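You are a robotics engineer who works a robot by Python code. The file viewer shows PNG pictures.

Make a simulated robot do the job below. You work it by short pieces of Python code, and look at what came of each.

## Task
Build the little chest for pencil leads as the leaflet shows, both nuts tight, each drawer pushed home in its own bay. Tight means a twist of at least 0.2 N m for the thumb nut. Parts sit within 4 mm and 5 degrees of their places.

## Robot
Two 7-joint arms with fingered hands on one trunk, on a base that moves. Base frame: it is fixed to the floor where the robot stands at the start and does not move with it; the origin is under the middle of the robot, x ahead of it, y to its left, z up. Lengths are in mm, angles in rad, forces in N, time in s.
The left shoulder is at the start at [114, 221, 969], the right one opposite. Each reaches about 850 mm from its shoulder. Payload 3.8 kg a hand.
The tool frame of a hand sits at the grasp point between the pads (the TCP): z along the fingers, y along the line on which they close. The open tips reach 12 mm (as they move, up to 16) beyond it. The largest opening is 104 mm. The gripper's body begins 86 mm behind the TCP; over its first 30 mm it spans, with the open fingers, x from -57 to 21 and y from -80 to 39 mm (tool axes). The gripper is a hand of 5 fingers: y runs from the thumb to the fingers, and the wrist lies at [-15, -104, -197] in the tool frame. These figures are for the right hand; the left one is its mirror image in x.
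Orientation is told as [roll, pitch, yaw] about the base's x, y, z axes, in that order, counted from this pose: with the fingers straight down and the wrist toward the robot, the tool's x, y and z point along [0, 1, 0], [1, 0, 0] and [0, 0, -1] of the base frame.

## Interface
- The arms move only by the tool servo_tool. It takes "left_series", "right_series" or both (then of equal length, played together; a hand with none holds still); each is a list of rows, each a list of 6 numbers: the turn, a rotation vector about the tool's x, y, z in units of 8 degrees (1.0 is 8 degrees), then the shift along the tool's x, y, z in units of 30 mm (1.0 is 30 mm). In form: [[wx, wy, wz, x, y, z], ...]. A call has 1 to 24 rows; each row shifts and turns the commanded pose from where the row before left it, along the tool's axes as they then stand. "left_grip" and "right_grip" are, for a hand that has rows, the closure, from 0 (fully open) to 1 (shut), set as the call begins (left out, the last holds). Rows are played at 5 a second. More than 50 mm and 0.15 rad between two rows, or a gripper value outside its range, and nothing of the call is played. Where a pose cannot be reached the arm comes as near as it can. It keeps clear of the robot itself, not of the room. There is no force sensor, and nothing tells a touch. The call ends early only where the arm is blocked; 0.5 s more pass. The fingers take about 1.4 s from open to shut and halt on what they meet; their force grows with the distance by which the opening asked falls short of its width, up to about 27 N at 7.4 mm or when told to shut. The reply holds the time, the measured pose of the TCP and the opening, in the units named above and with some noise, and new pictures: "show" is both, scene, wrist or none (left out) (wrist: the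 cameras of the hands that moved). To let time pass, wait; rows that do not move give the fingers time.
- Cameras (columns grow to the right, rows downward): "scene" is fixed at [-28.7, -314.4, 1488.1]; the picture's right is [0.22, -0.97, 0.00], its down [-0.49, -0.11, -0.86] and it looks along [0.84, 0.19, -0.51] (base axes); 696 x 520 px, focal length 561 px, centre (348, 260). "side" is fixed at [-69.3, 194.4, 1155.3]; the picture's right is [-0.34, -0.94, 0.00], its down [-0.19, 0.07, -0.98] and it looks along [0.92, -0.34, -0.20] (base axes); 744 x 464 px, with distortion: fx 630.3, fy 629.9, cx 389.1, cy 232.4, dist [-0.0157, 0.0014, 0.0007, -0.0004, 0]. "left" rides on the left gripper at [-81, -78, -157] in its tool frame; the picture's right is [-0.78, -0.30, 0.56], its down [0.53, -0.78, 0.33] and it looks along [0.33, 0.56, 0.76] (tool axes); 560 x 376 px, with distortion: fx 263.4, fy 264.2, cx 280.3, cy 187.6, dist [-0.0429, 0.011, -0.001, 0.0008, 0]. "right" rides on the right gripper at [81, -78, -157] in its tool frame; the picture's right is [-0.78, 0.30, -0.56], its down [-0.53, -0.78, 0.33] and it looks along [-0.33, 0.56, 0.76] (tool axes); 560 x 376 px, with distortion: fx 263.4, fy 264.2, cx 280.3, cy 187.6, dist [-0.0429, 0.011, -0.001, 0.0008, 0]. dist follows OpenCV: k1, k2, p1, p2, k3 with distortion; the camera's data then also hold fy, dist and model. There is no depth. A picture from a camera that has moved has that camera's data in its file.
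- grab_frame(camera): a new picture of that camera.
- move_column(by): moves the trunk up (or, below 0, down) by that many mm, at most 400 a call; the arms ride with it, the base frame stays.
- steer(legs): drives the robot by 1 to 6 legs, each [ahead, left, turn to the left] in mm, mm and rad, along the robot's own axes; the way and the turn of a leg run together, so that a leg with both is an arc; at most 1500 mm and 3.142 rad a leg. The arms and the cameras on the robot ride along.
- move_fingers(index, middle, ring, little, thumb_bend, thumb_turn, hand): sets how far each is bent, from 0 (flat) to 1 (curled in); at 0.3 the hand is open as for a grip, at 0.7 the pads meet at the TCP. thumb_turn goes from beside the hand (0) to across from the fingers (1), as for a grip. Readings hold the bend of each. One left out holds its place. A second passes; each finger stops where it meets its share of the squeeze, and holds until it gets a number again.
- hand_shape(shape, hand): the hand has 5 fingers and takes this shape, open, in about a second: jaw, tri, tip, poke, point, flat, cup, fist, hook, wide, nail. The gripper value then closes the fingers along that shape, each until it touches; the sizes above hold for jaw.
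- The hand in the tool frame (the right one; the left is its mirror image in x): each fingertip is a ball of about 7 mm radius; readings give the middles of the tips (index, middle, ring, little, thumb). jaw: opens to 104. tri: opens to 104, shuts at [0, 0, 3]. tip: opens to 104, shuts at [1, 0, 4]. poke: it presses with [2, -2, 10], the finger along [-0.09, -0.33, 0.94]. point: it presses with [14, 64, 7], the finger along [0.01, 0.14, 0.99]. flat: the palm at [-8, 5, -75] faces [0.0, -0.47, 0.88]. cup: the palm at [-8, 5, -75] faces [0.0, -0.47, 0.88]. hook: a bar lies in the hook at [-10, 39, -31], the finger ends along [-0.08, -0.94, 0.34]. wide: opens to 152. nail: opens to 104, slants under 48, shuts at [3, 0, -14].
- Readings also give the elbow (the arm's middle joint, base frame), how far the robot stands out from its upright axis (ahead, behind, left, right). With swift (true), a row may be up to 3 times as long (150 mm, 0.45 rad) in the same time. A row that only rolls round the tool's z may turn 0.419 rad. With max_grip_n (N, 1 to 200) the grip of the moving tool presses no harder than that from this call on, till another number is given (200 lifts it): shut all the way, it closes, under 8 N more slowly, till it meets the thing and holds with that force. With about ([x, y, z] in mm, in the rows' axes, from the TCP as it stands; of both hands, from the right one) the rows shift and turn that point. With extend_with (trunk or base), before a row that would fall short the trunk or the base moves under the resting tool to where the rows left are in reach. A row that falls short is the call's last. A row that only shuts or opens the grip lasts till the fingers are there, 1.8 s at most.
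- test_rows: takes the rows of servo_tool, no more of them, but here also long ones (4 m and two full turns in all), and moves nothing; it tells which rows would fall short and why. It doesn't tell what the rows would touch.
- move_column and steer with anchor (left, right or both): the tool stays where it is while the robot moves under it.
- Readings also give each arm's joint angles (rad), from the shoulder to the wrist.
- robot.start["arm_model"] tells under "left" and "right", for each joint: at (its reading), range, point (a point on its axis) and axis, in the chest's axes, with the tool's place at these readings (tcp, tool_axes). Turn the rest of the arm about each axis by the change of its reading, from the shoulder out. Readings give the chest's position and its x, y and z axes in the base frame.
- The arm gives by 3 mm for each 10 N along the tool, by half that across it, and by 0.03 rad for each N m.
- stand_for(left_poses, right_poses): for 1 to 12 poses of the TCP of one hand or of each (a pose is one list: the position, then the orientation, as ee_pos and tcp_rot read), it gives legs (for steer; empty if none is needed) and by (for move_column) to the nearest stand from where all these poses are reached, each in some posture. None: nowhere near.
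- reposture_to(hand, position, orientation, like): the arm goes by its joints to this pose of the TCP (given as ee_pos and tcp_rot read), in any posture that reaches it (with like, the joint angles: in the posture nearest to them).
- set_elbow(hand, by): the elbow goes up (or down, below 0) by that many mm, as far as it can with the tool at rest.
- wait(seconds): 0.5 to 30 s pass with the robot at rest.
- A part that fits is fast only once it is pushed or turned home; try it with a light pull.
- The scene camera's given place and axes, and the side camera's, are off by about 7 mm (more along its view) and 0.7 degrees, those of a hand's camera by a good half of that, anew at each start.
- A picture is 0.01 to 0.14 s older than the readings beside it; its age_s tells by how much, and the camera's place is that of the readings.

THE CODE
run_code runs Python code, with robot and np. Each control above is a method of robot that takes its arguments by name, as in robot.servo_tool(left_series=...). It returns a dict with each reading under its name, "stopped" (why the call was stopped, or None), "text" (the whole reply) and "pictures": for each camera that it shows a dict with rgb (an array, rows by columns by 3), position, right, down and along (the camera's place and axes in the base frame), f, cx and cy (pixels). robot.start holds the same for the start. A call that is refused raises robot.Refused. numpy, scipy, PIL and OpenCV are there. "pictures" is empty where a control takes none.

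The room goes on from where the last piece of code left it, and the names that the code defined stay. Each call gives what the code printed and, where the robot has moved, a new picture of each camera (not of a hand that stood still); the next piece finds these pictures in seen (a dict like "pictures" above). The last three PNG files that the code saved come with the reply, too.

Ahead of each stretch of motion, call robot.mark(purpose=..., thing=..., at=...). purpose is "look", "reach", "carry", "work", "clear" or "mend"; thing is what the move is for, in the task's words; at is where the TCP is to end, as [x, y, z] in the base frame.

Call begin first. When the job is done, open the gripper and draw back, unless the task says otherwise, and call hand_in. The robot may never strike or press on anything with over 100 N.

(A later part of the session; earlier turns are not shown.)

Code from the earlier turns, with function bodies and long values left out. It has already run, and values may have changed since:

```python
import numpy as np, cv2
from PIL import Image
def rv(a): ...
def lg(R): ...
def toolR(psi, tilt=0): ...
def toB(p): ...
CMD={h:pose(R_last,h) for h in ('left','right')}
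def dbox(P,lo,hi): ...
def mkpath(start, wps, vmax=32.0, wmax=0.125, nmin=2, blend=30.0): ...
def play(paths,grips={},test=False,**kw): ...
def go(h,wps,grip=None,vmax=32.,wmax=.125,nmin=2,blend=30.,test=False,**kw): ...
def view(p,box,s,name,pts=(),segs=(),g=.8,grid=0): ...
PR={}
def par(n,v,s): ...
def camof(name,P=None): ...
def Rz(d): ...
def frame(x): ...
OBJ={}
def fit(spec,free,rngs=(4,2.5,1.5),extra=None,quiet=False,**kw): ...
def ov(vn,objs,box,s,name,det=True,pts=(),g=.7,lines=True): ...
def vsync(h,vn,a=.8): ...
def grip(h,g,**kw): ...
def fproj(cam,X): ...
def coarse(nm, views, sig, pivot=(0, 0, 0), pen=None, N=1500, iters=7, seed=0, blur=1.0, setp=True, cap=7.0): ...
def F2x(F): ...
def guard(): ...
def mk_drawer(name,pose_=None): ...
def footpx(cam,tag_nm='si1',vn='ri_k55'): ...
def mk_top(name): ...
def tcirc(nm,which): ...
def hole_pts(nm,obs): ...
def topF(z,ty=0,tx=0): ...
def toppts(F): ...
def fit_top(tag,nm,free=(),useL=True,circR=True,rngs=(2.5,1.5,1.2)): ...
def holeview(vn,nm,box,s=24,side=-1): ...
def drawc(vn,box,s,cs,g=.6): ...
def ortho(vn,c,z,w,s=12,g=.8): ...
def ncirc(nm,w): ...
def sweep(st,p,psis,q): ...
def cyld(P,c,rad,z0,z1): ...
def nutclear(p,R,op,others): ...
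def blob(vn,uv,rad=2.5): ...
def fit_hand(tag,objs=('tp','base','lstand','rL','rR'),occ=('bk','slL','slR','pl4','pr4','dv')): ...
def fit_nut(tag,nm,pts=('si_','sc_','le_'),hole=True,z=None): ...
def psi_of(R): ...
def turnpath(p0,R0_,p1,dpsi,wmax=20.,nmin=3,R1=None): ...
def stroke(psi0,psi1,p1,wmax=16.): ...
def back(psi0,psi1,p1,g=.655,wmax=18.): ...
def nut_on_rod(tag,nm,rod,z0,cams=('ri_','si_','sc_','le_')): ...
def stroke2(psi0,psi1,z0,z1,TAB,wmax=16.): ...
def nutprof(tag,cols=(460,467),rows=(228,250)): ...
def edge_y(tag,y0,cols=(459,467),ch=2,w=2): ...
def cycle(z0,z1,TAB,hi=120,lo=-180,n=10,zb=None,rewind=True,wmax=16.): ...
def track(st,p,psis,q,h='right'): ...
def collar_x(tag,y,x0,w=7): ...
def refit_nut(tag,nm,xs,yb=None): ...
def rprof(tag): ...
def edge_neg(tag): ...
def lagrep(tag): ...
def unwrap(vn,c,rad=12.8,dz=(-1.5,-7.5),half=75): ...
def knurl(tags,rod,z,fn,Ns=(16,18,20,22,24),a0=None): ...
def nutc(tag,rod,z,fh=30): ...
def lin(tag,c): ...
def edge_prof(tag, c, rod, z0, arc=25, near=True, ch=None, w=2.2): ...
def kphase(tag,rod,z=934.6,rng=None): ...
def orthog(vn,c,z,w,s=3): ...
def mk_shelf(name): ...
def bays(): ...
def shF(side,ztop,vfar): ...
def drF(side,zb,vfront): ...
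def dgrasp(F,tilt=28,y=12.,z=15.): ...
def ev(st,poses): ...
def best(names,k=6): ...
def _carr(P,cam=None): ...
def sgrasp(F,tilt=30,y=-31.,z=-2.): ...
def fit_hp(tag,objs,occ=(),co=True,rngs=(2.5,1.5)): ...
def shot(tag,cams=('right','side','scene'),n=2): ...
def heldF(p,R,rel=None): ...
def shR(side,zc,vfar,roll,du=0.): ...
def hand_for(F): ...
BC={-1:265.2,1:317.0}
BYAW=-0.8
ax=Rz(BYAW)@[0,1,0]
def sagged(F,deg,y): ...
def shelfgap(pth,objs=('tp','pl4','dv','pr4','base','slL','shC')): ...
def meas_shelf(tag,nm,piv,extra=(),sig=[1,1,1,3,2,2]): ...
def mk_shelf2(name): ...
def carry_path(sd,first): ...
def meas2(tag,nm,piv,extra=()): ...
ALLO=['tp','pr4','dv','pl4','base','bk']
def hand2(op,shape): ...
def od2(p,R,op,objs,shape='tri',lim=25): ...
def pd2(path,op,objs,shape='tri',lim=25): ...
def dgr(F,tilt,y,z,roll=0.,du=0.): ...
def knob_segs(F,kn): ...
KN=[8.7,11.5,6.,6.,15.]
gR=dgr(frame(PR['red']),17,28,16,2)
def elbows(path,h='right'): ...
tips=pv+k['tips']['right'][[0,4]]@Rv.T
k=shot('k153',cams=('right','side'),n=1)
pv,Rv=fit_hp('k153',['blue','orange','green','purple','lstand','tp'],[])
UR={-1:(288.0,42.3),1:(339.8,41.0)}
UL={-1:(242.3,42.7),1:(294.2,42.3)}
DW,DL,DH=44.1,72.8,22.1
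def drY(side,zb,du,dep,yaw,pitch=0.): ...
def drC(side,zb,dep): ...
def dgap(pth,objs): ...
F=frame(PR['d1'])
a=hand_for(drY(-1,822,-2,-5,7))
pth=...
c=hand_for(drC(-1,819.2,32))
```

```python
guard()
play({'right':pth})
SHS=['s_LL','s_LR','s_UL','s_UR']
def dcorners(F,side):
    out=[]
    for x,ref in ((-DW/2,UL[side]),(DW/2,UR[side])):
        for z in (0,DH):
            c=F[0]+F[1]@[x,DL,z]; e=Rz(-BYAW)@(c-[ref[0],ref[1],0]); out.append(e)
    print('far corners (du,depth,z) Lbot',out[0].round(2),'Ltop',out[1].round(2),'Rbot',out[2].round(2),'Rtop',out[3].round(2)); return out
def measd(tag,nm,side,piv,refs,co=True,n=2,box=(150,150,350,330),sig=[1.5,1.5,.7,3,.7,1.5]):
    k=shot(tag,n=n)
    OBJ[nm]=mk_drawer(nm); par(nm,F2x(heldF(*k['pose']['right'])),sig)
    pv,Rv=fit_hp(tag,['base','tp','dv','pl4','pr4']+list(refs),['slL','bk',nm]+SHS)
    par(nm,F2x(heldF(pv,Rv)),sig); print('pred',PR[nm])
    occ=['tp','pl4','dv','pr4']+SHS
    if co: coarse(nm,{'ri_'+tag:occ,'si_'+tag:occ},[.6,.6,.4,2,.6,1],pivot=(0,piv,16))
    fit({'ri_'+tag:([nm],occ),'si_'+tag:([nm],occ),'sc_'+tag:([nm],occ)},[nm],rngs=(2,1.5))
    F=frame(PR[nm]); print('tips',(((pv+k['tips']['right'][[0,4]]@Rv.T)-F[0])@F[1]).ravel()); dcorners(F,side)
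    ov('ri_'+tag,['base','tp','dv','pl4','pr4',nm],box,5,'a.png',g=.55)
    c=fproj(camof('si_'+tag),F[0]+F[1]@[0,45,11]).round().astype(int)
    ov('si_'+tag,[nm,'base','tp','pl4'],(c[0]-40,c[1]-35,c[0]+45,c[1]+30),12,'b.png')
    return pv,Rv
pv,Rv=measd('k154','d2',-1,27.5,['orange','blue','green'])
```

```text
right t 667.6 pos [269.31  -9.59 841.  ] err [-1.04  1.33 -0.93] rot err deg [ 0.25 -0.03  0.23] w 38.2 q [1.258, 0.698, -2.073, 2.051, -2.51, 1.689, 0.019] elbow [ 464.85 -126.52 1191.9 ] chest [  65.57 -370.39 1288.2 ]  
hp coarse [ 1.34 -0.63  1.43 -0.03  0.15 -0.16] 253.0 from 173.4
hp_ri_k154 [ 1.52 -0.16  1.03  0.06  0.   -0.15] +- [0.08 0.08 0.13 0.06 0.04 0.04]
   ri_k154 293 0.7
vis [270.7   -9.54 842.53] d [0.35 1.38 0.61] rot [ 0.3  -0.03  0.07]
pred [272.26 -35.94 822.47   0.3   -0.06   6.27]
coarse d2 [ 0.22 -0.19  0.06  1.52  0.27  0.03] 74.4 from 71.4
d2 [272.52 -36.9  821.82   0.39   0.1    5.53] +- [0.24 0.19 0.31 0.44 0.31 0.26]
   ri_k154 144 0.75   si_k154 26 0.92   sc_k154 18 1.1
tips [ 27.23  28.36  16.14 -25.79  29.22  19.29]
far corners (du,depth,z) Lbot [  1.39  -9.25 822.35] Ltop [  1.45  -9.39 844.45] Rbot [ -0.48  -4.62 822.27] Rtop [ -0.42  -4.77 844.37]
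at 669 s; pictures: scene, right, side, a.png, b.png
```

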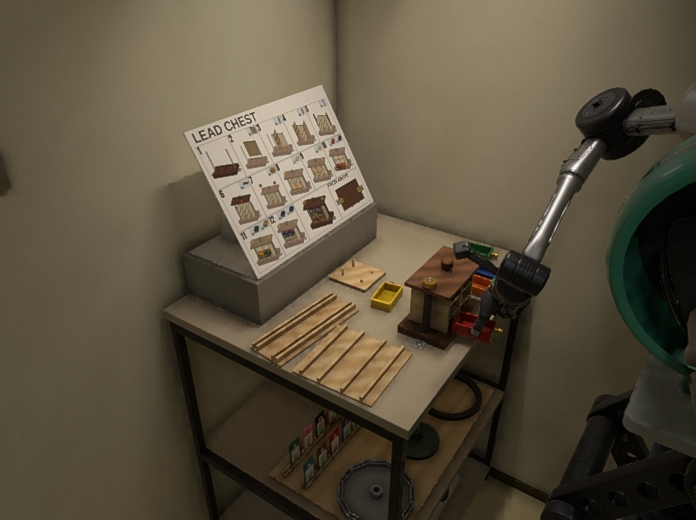

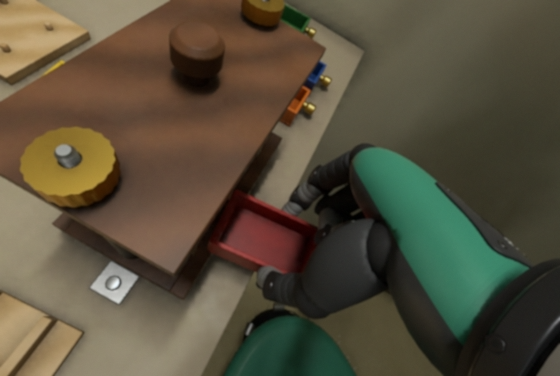

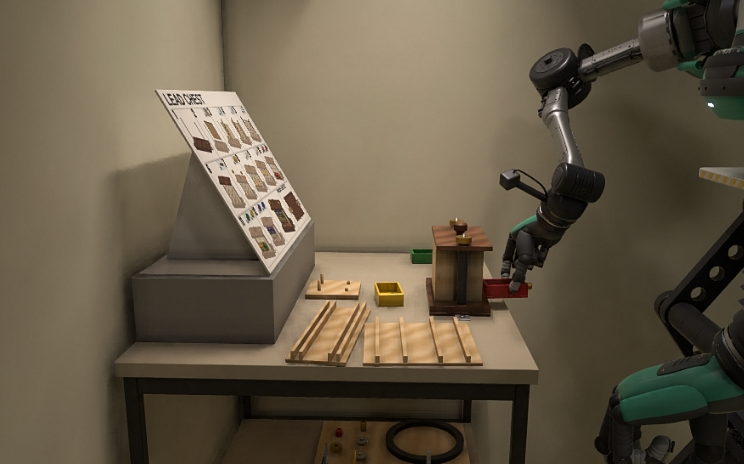

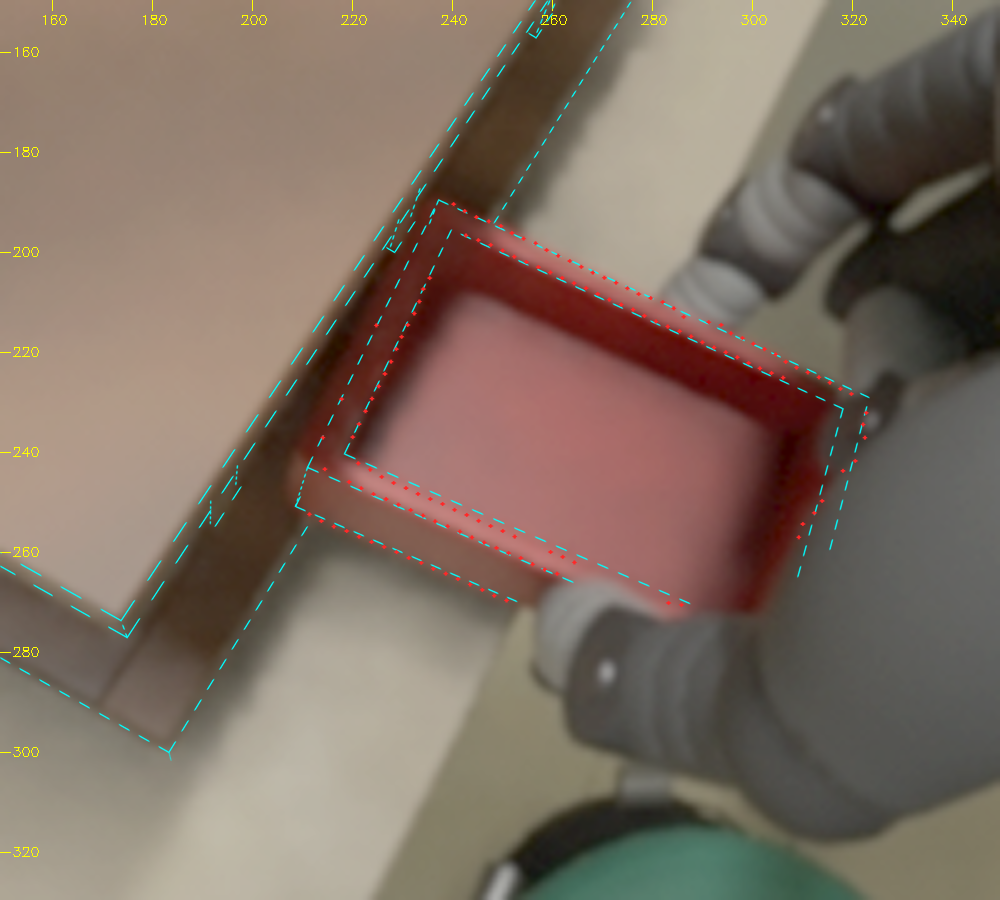

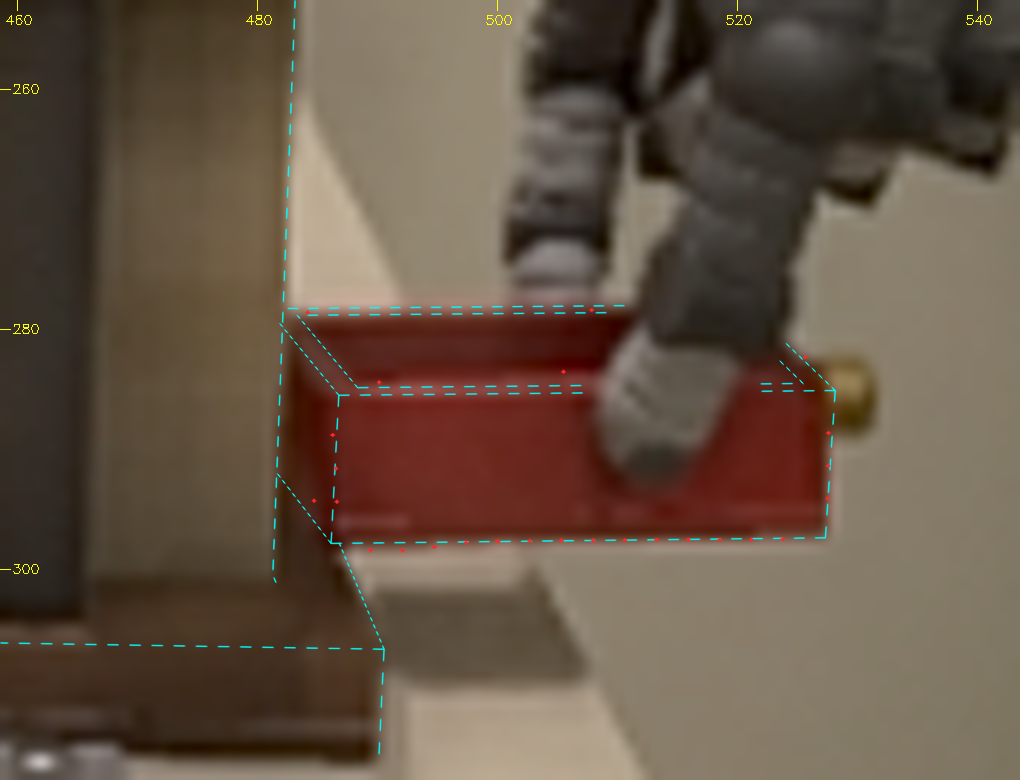

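```python
guard()
x=.5*(PR['d2']+F2x(heldF(pv,Rv))); F=frame(x); dcorners(F,-1)
REL=(Rv.T@(F[0]-pv),Rv.T@F[1]); vsync('right','ri_k154',1.)
def entry(side,zb):
    return [hand_for(drY(side,zb,du,dep,yw)) for du,dep,yw in ((-2.2,-2,7),(-2.2,1,7),(-1.8,2.8,7),(-.3,3.1,7),(.3,3.4,7),(.2,5.5,6.7),(0,8,5.8),(-.3,11,4),(-.6,14,2),(-.7,15,1.5))]
E_=entry(-1,820.6)
play({'right':E_})
pv,Rv=measd('k155','d3',-1,27.5,['orange','blue','green'],co=False,n=1,sig=[1,1,.7,2,.7,1])
```

```text
far corners (du,depth,z) Lbot [  0.8   -8.96 822.59] Ltop [  0.82  -9.09 844.69] Rbot [ -1.1   -4.05 822.57] Rtop [ -1.08  -4.18 844.67]
right t 671.0 pos [266.61  11.92 839.8 ] err [-0.48  0.64 -1.03] rot err deg [-0.17 -0.15  0.04] w 38.2 q [1.246, 0.642, -2.011, 1.943, -2.424, 1.703, 0.028] elbow [ 451.89 -116.42 1190.7 ] chest [  65.6  -370.49 1288.2 ]  
hp coarse [ 0.41 -0.01  0.82  0.14 -0.26  0.09] 174.2 from 159.4
hp_ri_k155 [ 0.56  0.3   0.25  0.24 -0.32  0.  ] +- [0.09 0.08 0.13 0.07 0.05 0.05]
   ri_k155 401 0.45
vis [267.06  12.23 840.  ] d [-0.04  0.94 -0.83] rot [ 0.13 -0.5   0.04]
pred [266.51 -14.76 819.71   0.13  -0.5    0.74]
d3 [265.97 -14.86 818.79   1.67  -0.18  -0.92] +- [0.28 0.3  0.4  0.78 0.62 0.58]
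   ri_k155 31 0.88   si_k155 16 0.8   sc_k155 12 0.62
tips [ 27.16  29.01  16.09 -27.23  28.8   17.96]
far corners (du,depth,z) Lbot [  2.57  15.59 820.84] Ltop [  2.5   14.95 842.93] Rbot [  0.97  15.26 820.98] Rtop [  0.9   14.61 843.07]
at 671 s; pictures: scene, right, side, a.png, b.png
```

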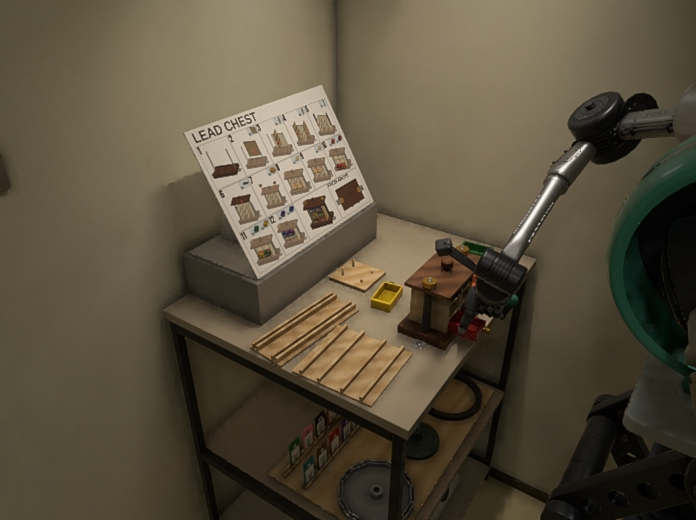

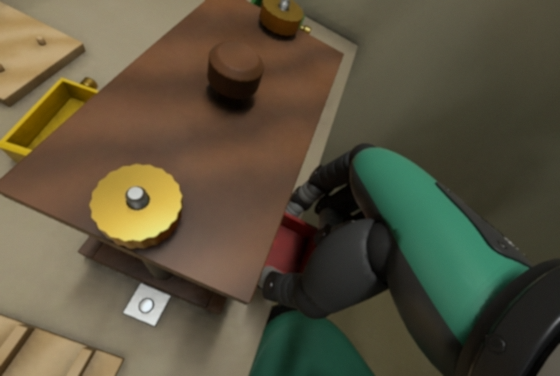

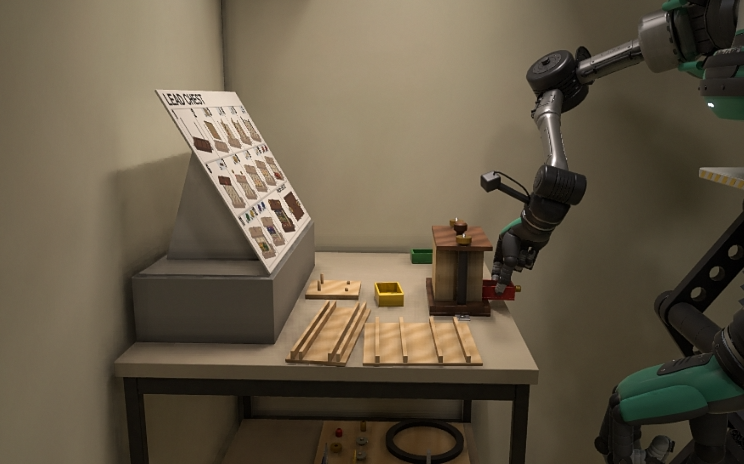

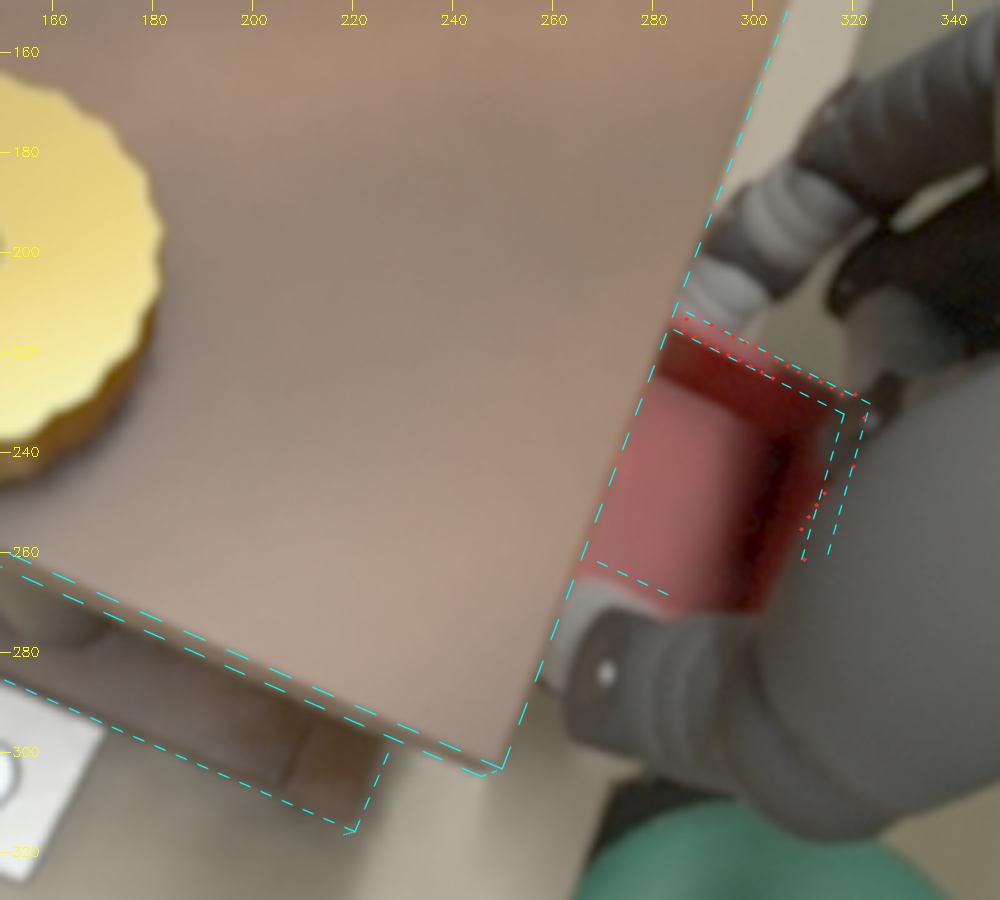

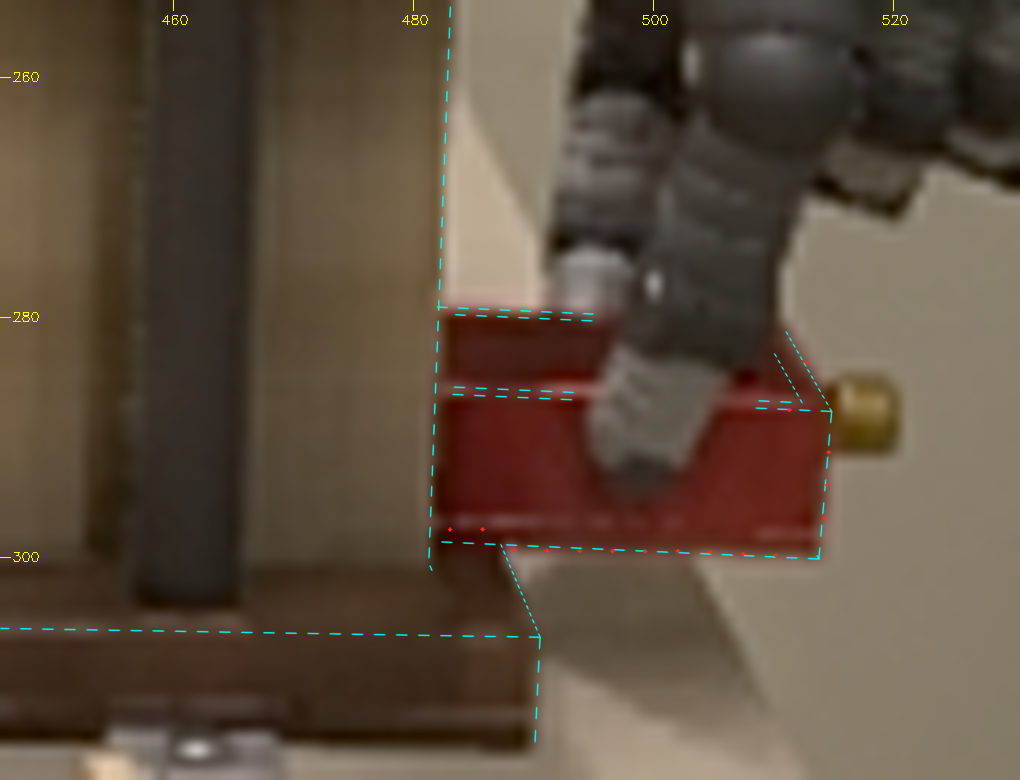

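```python
guard()
vsync('right','ri_k155',.8)
go('right',[hand_for(drC(-1,820,24)),hand_for(drC(-1,819.2,31))],vmax=6,blend=4)
k=shot('k156',cams=('side',),n=1)
par('d3',F2x(heldF(*CMD['right'])),[.3,2,1,2,.5,.5]); print(PR['d3'])
fit({'si_k156':(['d3'],['tp','pl4','base'])},['d3'],rngs=(2,1.5))
ov('si_k156',['d3','base','tp','pl4'],(450,240,535,310),12,'b.png');
```

```text
right t 672.7 pos [264.91  27.3  839.1 ] err [-1.1  -0.53 -0.33] rot err deg [ 0.07  0.31 -0.41] w 37.2 q [1.246, 0.625, -1.984, 1.887, -2.393, 1.689, 0.014] elbow [ 445.   -112.27 1189.1 ] chest [  65.33 -370.91 1288.2 ]  
[264.57   0.82 819.2   -0.     0.    -0.8 ]
d3 [264.57  -1.25 819.43   0.23   0.02  -0.75] +- [0.3  0.47 0.48 1.22 0.49 0.5 ]
   si_k156 12 0.2
at 673 s; pictures: scene, right, side, b.png
```

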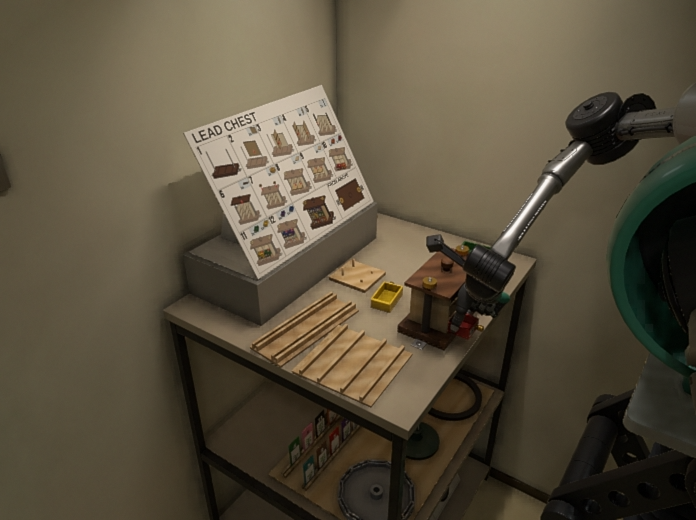

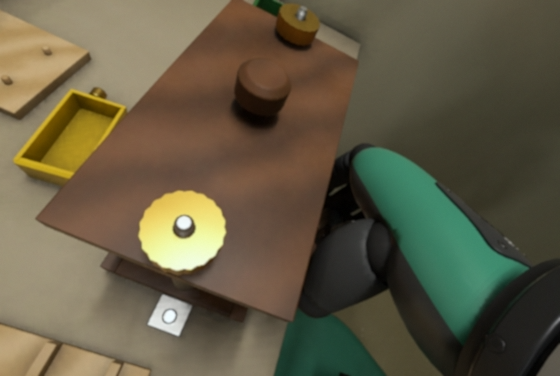

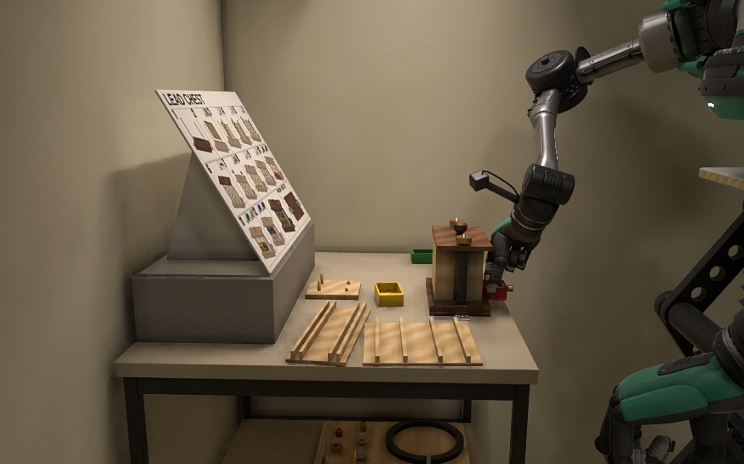

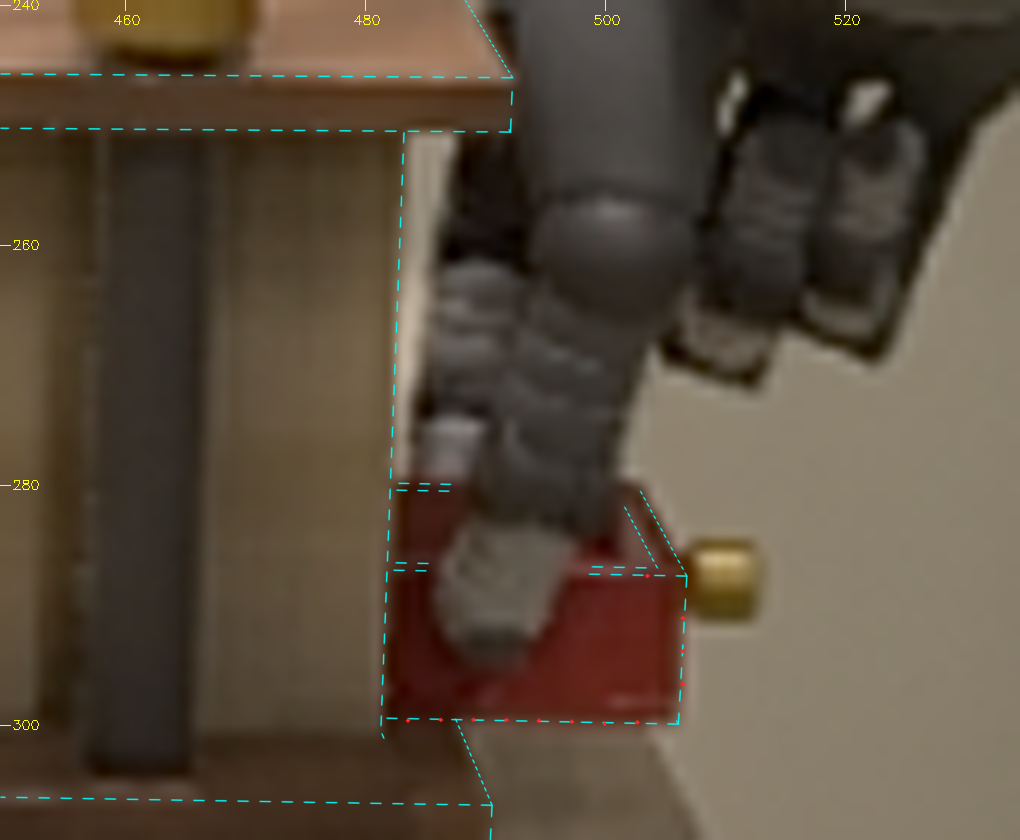

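```python
guard()
p,R=CMD['right']; Rp=Rz(BYAW)@toolR(0,28)
robot.mark(purpose='work',thing='red drawer (push it home)',at=toB([274,20,833.5]))
grip('right',.5)
go('right',[(p+[-.5,-36,-2],R@rv(lg(R.T@Rp)*.7)),(np.array([273.3,-28.5,833.8]),Rp)],vmax=16,blend=8)
k=shot('k157',n=1)
pv,Rv=fit_hp('k157',['base','tp','dv','pl4','pr4','orange','blue','green'],['slL','bk','d3']+SHS)
par('d3',[264.8,-.5,819,0,0,-.8],[.7,2,2,4,.5,1])
occ=['tp','pl4','dv','pr4']+SHS
coarse('d3',{'ri_k157':occ,'si_k157':occ},[.4,1,.4,3,.3,.5],pivot=(0,30,0))
fit({'ri_k157':(['d3'],occ),'si_k157':(['d3'],occ)},['d3'],rngs=(2,1.5))
F=frame(PR['d3']); print('knob end',F[0]+F[1]@[KN[0],-KN[4],KN[1]],'tips',pv+k['tips']['right'][[0,4]]@Rv.T)
a=view(camof('ri_k157'),(150,150,330,330),5,'c.png',segs=knob_segs(F,KN))
ov('ri_k157',['d3','base','tp','pl4','dv'],(150,150,330,330),5,'a.png')
ov('si_k157',['d3','base','tp','pl4'],(460,245,545,315),12,'b.png');
```

```text
grip 52.6 [  0.6  32.7   3.3  -8.9  -4.4 -47.1  -0.4 -33.7   3. ] 
right t 676.3 pos [273.5  -29.06 833.8 ] err [ 0.2  -0.56  0.  ] rot err deg [-0.15  0.58  0.04] w 52.6 q [1.164, 0.644, -2.117, 2.058, -2.656, 1.813, 0.312] elbow [ 452.63 -128.1  1171.5 ] chest [  65.47 -370.43 1288.2 ]  
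hp coarse [-0.78  0.95  1.12 -0.16  0.12  0.  ] 288.3 from 183.4
hp_ri_k157 [-0.98  1.12  0.92 -0.13 -0.02 -0.11] +- [0.06 0.08 0.12 0.04 0.03 0.03]
   ri_k157 534 0.54
vis [272.56 -27.92 834.72] d [-0.74  0.58  0.92] rot [-0.39  0.53 -0.18]
coarse d3 [-0.25  0.21 -0.04  0.93 -0.11 -0.15] 69.8 from 67.8
d3 [264.21  -0.05 819.84   2.18  -0.83  -0.53] +- [0.17 0.22 0.27 0.56 0.29 0.29]
   ri_k157 125 0.87   si_k157 13 0.79
knob end [272.6  -15.55 830.89] tips [[305.27 -26.42 831.77]
 [238.86 -26.31 832.18]]
at 677 s; pictures: scene, right, side, c.png, a.png, b.png
```

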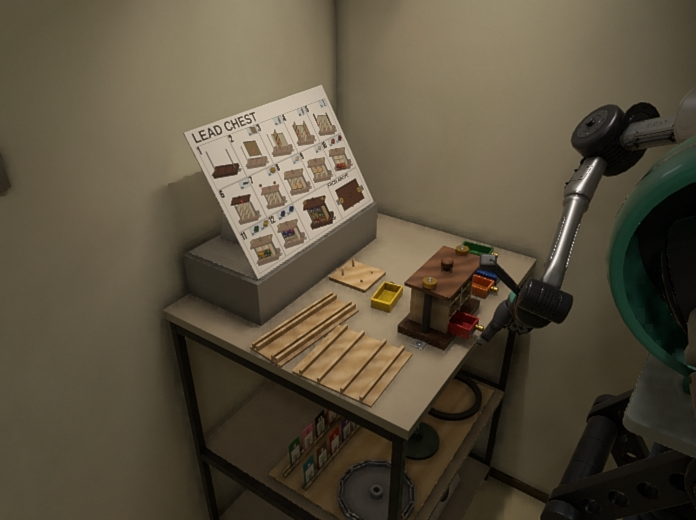

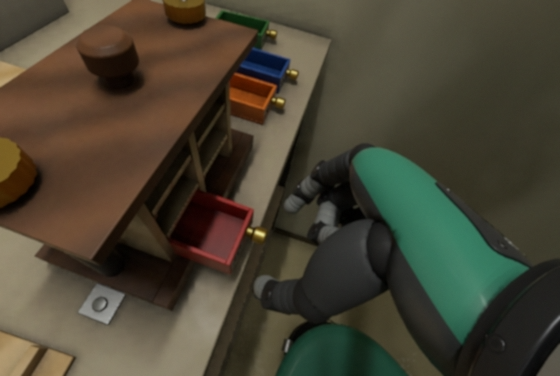

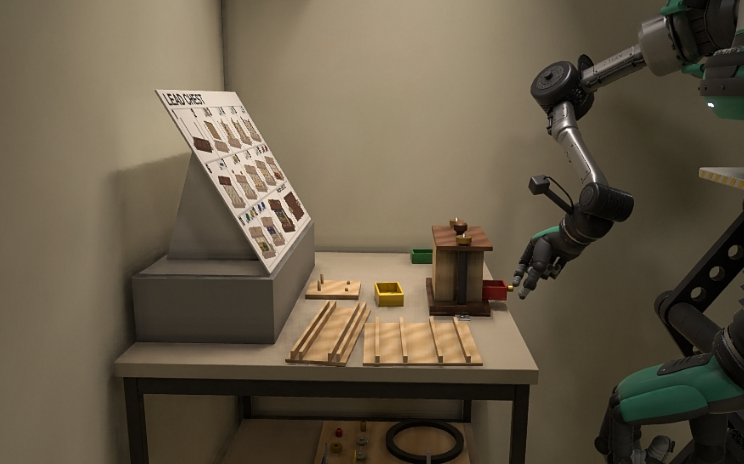

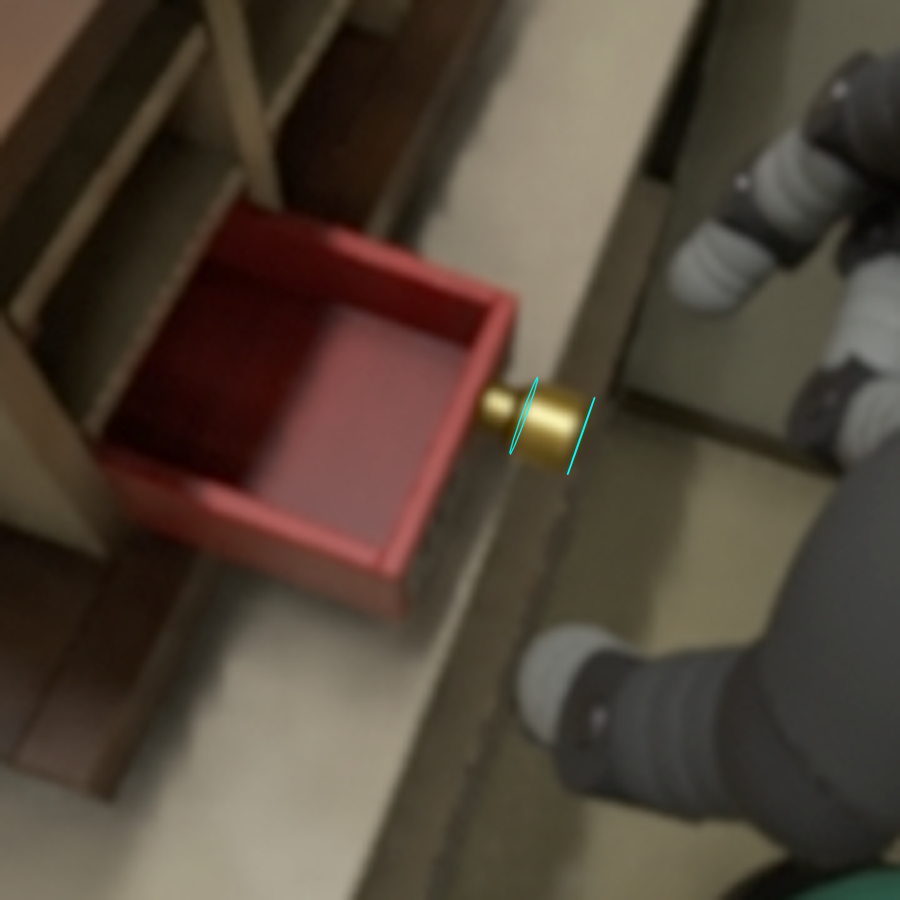

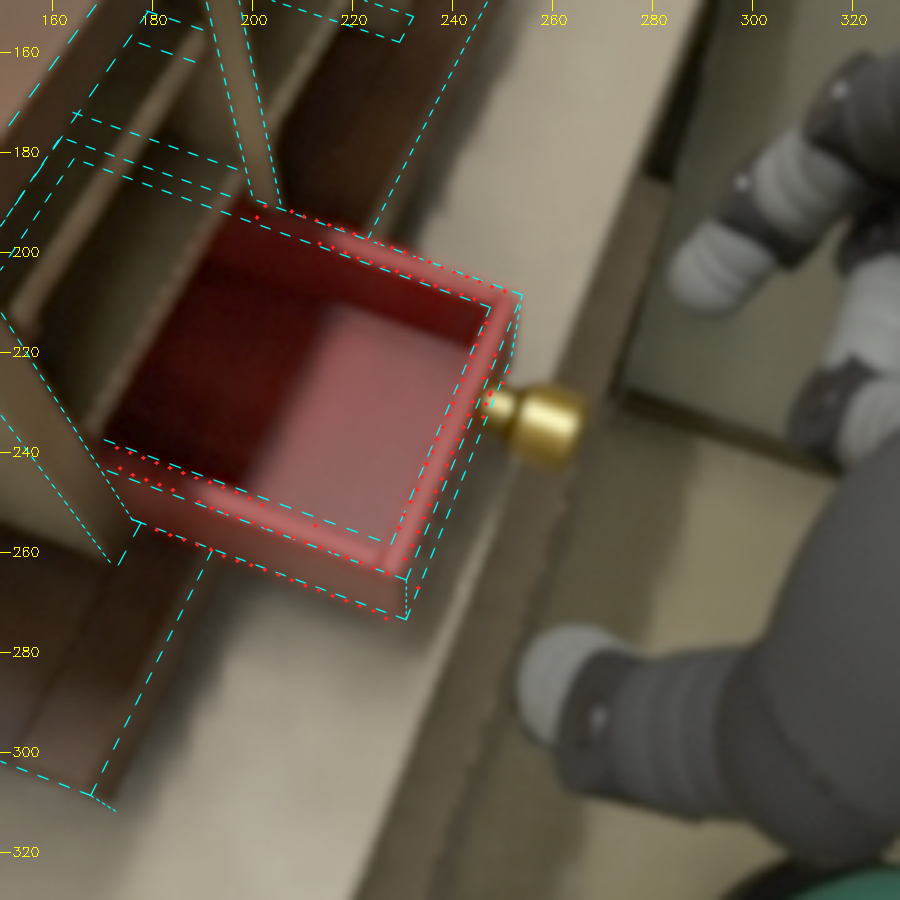

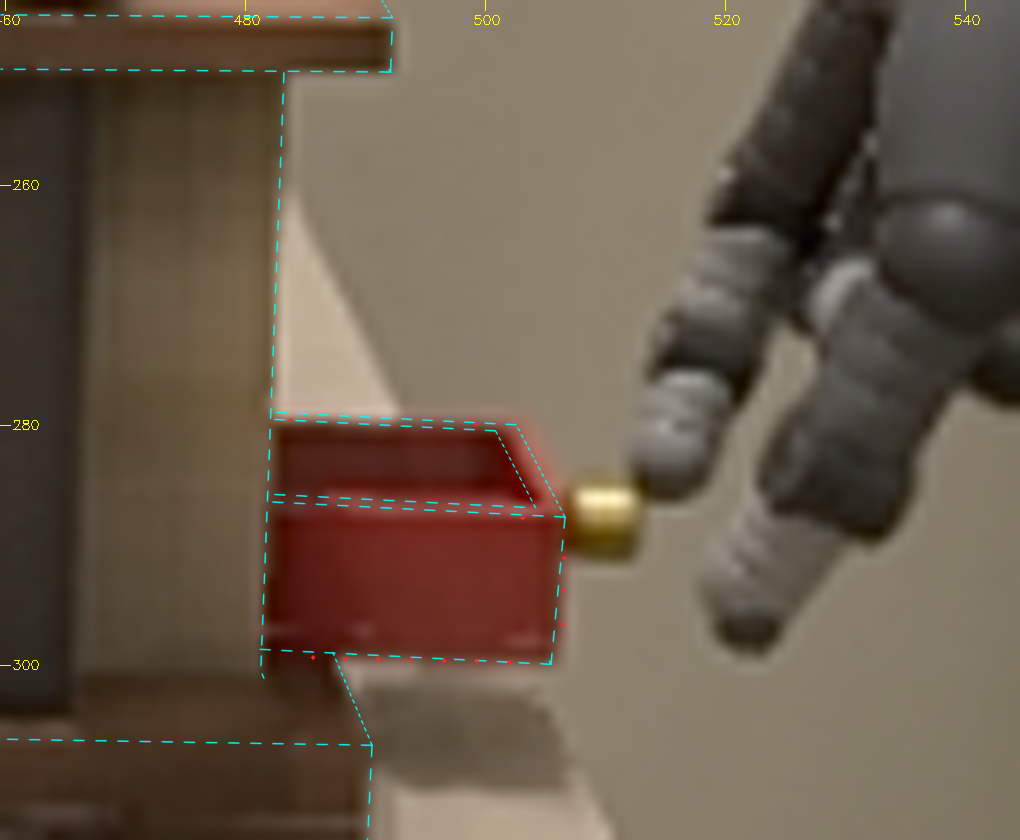

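```python
guard()
vsync('right','ri_k157',.9)
p,R=CMD['right']; s0=(np.array([273.0,p[1]+.5,833.6]),R)
pth=[(.5*(p+s0[0]),R),s0,s0]+mkpath(s0,[(np.array([273.9,22.0,833.6]),R)],vmax=8)
play({'right':pth},{'right':.97})
def homecheck(tag,nm,side,zb,refs):
    k=shot(tag,n=1)
    OBJ[nm]=mk_drawer(nm); par(nm,[BC[side],43-(side>0)*.7,zb,0,0,-.8],[.4,3,.3,.2,.2,.4])
    pv,Rv=fit_hp(tag,['base','tp','dv','pl4','pr4']+list(refs),['slL','bk',nm]+SHS)
    tp_=pv+k['tips']['right'][[0,4]]@Rv.T; print('tips',tp_.ravel(),k['tips']['right'][[0,4]].ravel())
    F=frame(PR[nm]); cam=camof('ri_'+tag); c=fproj(cam,F[0]+F[1]@[0,-5,11]).round().astype(int)
    a=ov('ri_'+tag,[nm,'base','tp','pl4','dv','pr4']+SHS,(c[0]-50,c[1]-60,c[0]+50,c[1]+60),6,None,det=False,g=.55)
    cam=camof('si_'+tag); c=fproj(cam,F[0]+F[1]@[0,-5,11]).round().astype(int)
    b=view(cam,(c[0]-20,c[1]-30,c[0]+25,c[1]+30),12,None,segs=knob_segs(F,KN))
    Image.fromarray(np.hstack([a,b])).save('a.png'); return pv,Rv
pv,Rv=homecheck('k158','red_in',-1,818.8,['orange','blue','green'])
```

```text
right t 680.7 pos [272.94  19.84 833.1 ] err [-0.96 -2.16 -0.5 ] rot err deg [0.1  0.16 0.26] w 3.1 q [1.203, 0.621, -2.073, 1.936, -2.613, 1.735, 0.215] elbow [ 448.9  -118.71 1176.6 ] chest [  65.6  -370.49 1288.2 ]  
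hp coarse [ 1.31 -0.16  0.96 -0.09  0.14 -0.07] 275.7 from 201.6
hp_ri_k158 [ 1.47  0.1   0.45 -0.05 -0.05 -0.04] +- [0.07 0.09 0.12 0.06 0.04 0.04]
   ri_k158 348 0.84
vis [274.47  19.91 833.6 ] d [ 0.57 -2.09 -0.  ] rot [0.04 0.06 0.2 ]
tips [283.58  22.8  830.35 265.16  21.08 830.84] [ 1.2  9.1  4.2 -0.4 -9.3  3. ]
at 681 s; pictures: scene, right, side, a.png
```

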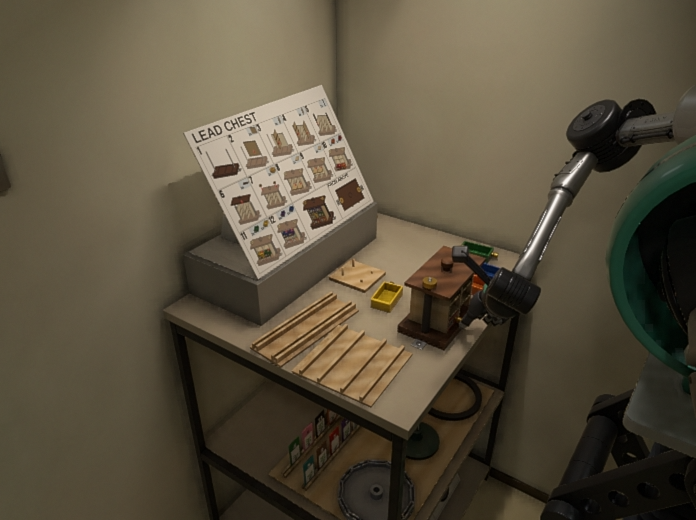

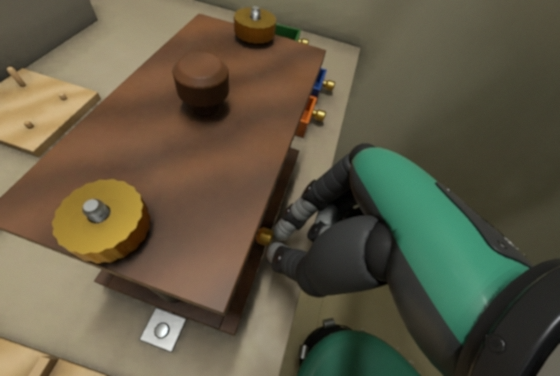

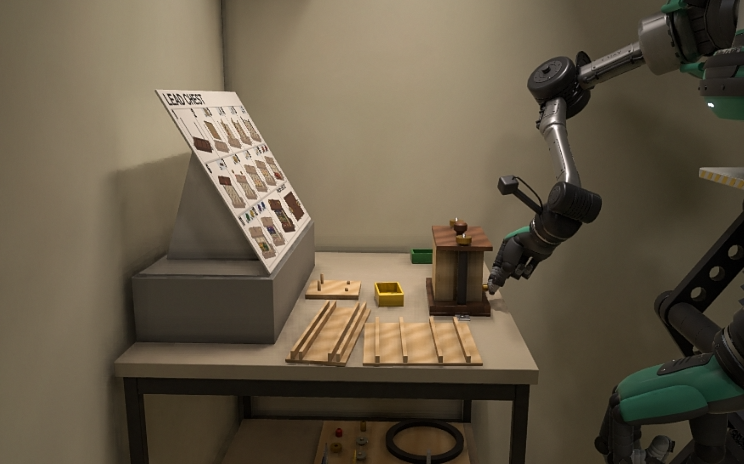

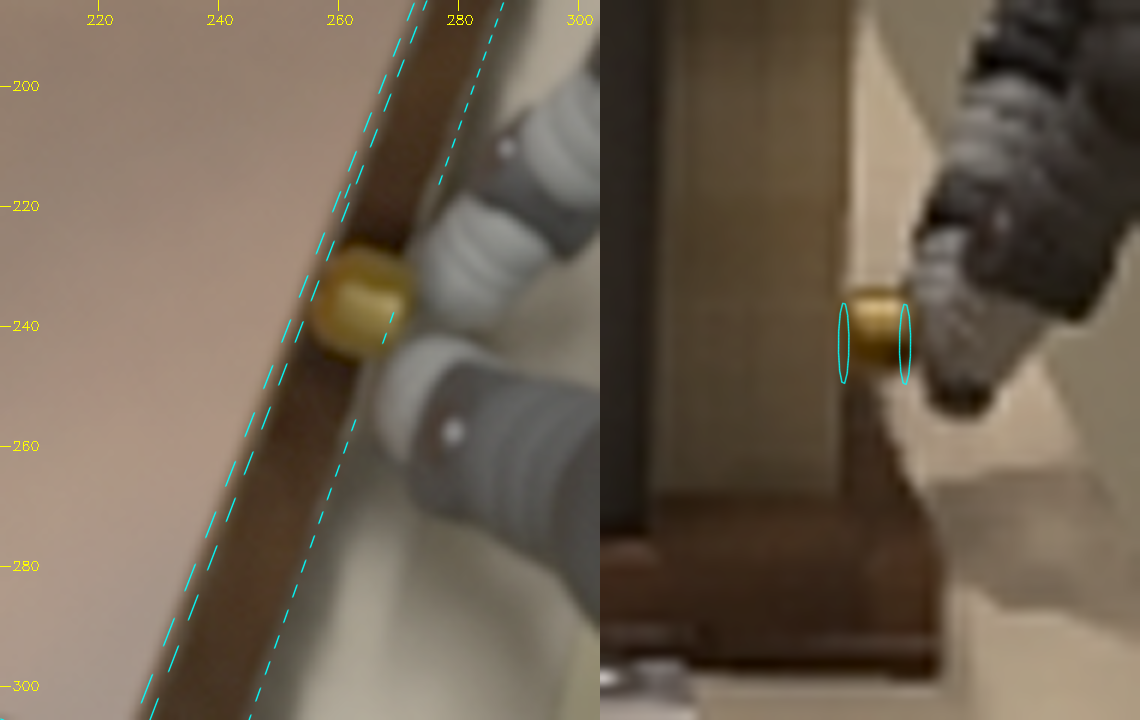

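```python
guard()
p,R=CMD['right']
go('right',[(p+ax*2.5,R)],vmax=2)
pv,Rv=homecheck('k159','red_in',-1,818.8,['orange','blue','green'])
ims=[view(camof(v),(472,275,502,300),16,None) for v in ('si_k158','si_k159')]
Image.fromarray(np.hstack(ims)).save('b.png')
```

```text
right t 682.0 pos [275.21  20.9  831.2 ] err [ 1.27 -3.6  -2.4 ] rot err deg [-0.02  0.05  0.2 ] w 4.4 q [1.203, 0.62, -2.073, 1.929, -2.609, 1.73, 0.209] elbow [ 448.9  -118.71 1176.6 ] chest [  64.15 -371.46 1287.8 ]  
hp coarse [-0.07 -0.08  2.07  0.01  0.14 -0.1 ] 278.3 from 228.3
hp_ri_k159 [ 0.07  0.04  1.81 -0.05  0.02 -0.03] +- [0.07 0.09 0.12 0.06 0.04 0.04]
   ri_k159 273 0.84
vis [275.39  20.94 833.01] d [ 1.46 -3.56 -0.59] rot [-0.16  0.04  0.15]
tips [282.32  23.69 830.94 271.58  21.01 831.93] [ 1.6  6.9  3.1 -0.5 -3.8  1. ]
at 682 s; pictures: scene, side, a.png, b.png
```

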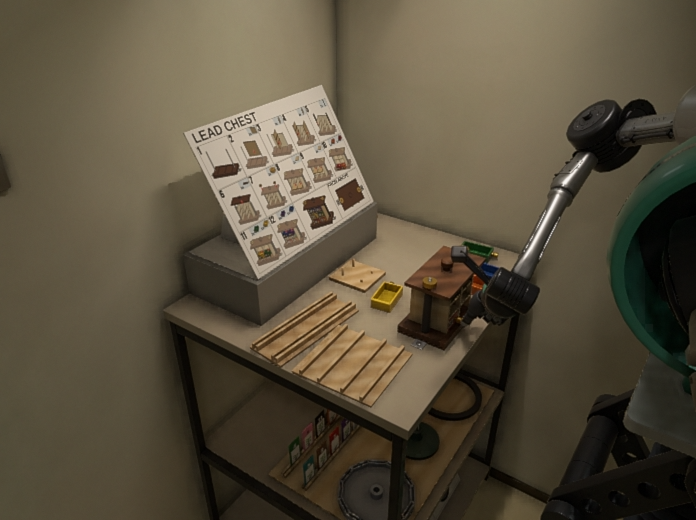

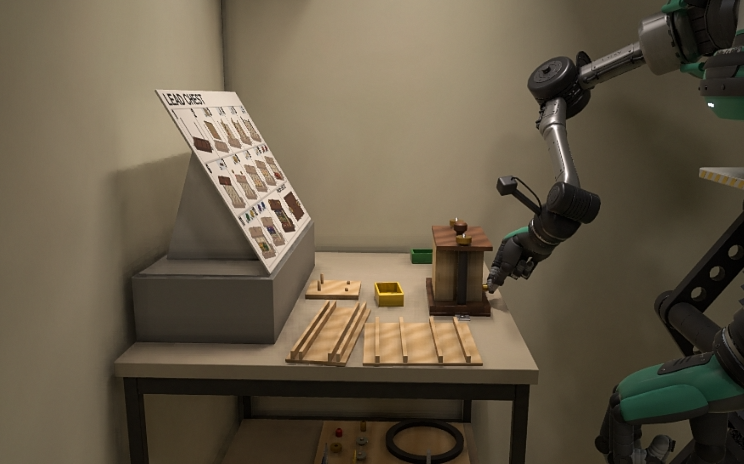

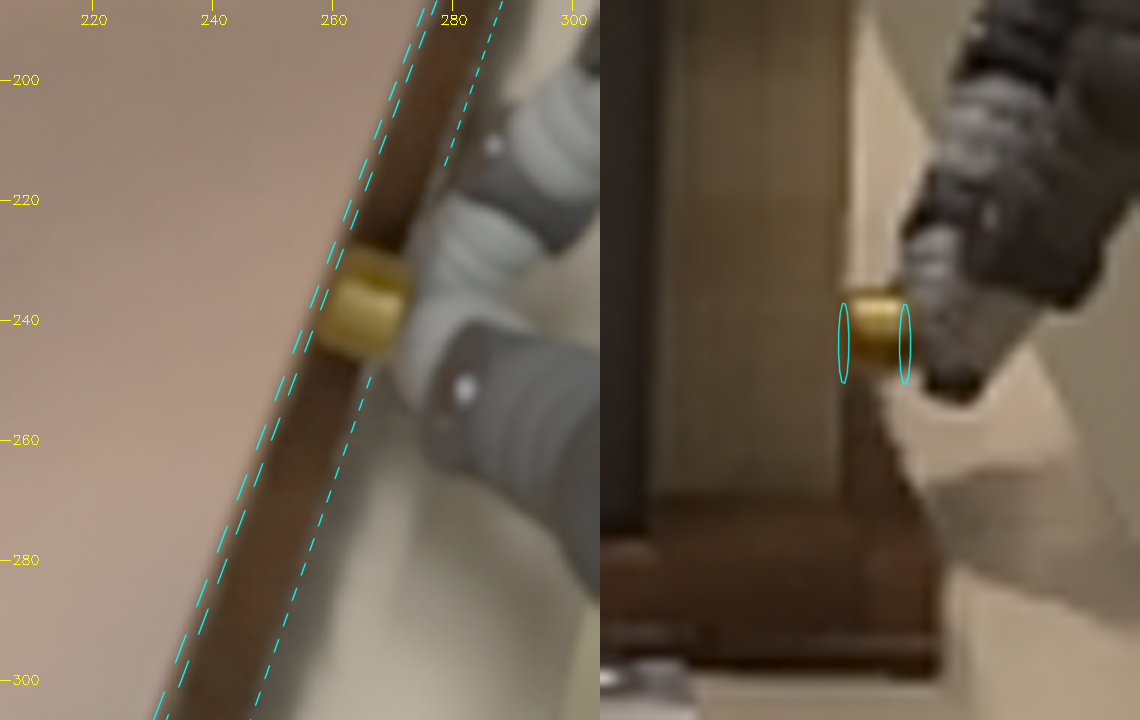

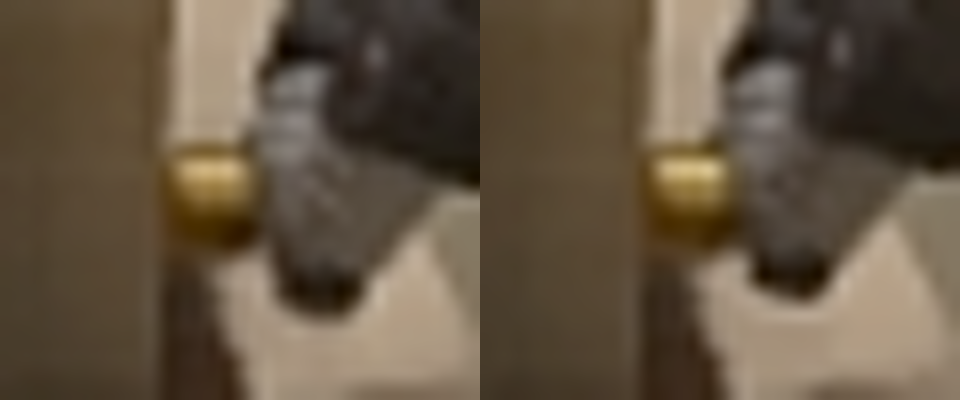

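```python
guard()
p,R=CMD['right']
gO=dgr(frame(PR['orange']),24,27,17,0,-3); hov=(gO[0]+[0,0,15],gO[1])
w0=(p+[8,-26,4],R)
robot.mark(purpose='clear',thing='red drawer',at=toB(w0[0]))
go('right',[w0],vmax=16)
pth=mkpath(w0,[(np.array([415,-10,858.]),gO[1]),(np.array([428,40,848.]),gO[1]),hov],vmax=28,blend=28)
print(gO[0],pd2(pth,52,ALLO+['orange','blue'],'tip'),od2(*gO,52,ALLO+['orange','blue'],'tip'),max(e[1] for e in elbows(pth)))
t=play({'right':pth+[gO]},test=True)
```

```text
right t 683.4 pos [280.85  -1.33 837.3 ] err [-1.08  0.17 -0.3 ] rot err deg [0.15 0.22 0.15] w 2.0 q [1.199, 0.665, -2.1, 2.016, -2.641, 1.765, 0.251] elbow [ 457.3  -126.03 1179.7 ] chest [  66.2  -370.37 1288.2 ]  
[427.96  55.18 823.43] {'tp': (7.8, 8), 'base': (18.8, 8), 'orange': (5.8, 8), 'blue': (6.6, 8), 'slR': (24.9, 8)} {'tp': 10.7, 'base': 12.3, 'orange': 0.9, 'blue': -0.7, 'slR': 24.9, 'table': 12.4} 549
every row is in reach
right fingertips at the last pose, as now bent (base frame): [[1032.0, -369.0, 820.0], [1010.0, -392.0, 863.0], [1001.0, -408.0, 865.0], [996.0, -420.0, 866.0], [1016.0, -364.0, 820.0]]
at 683 s; pictures: scene, right, side
```

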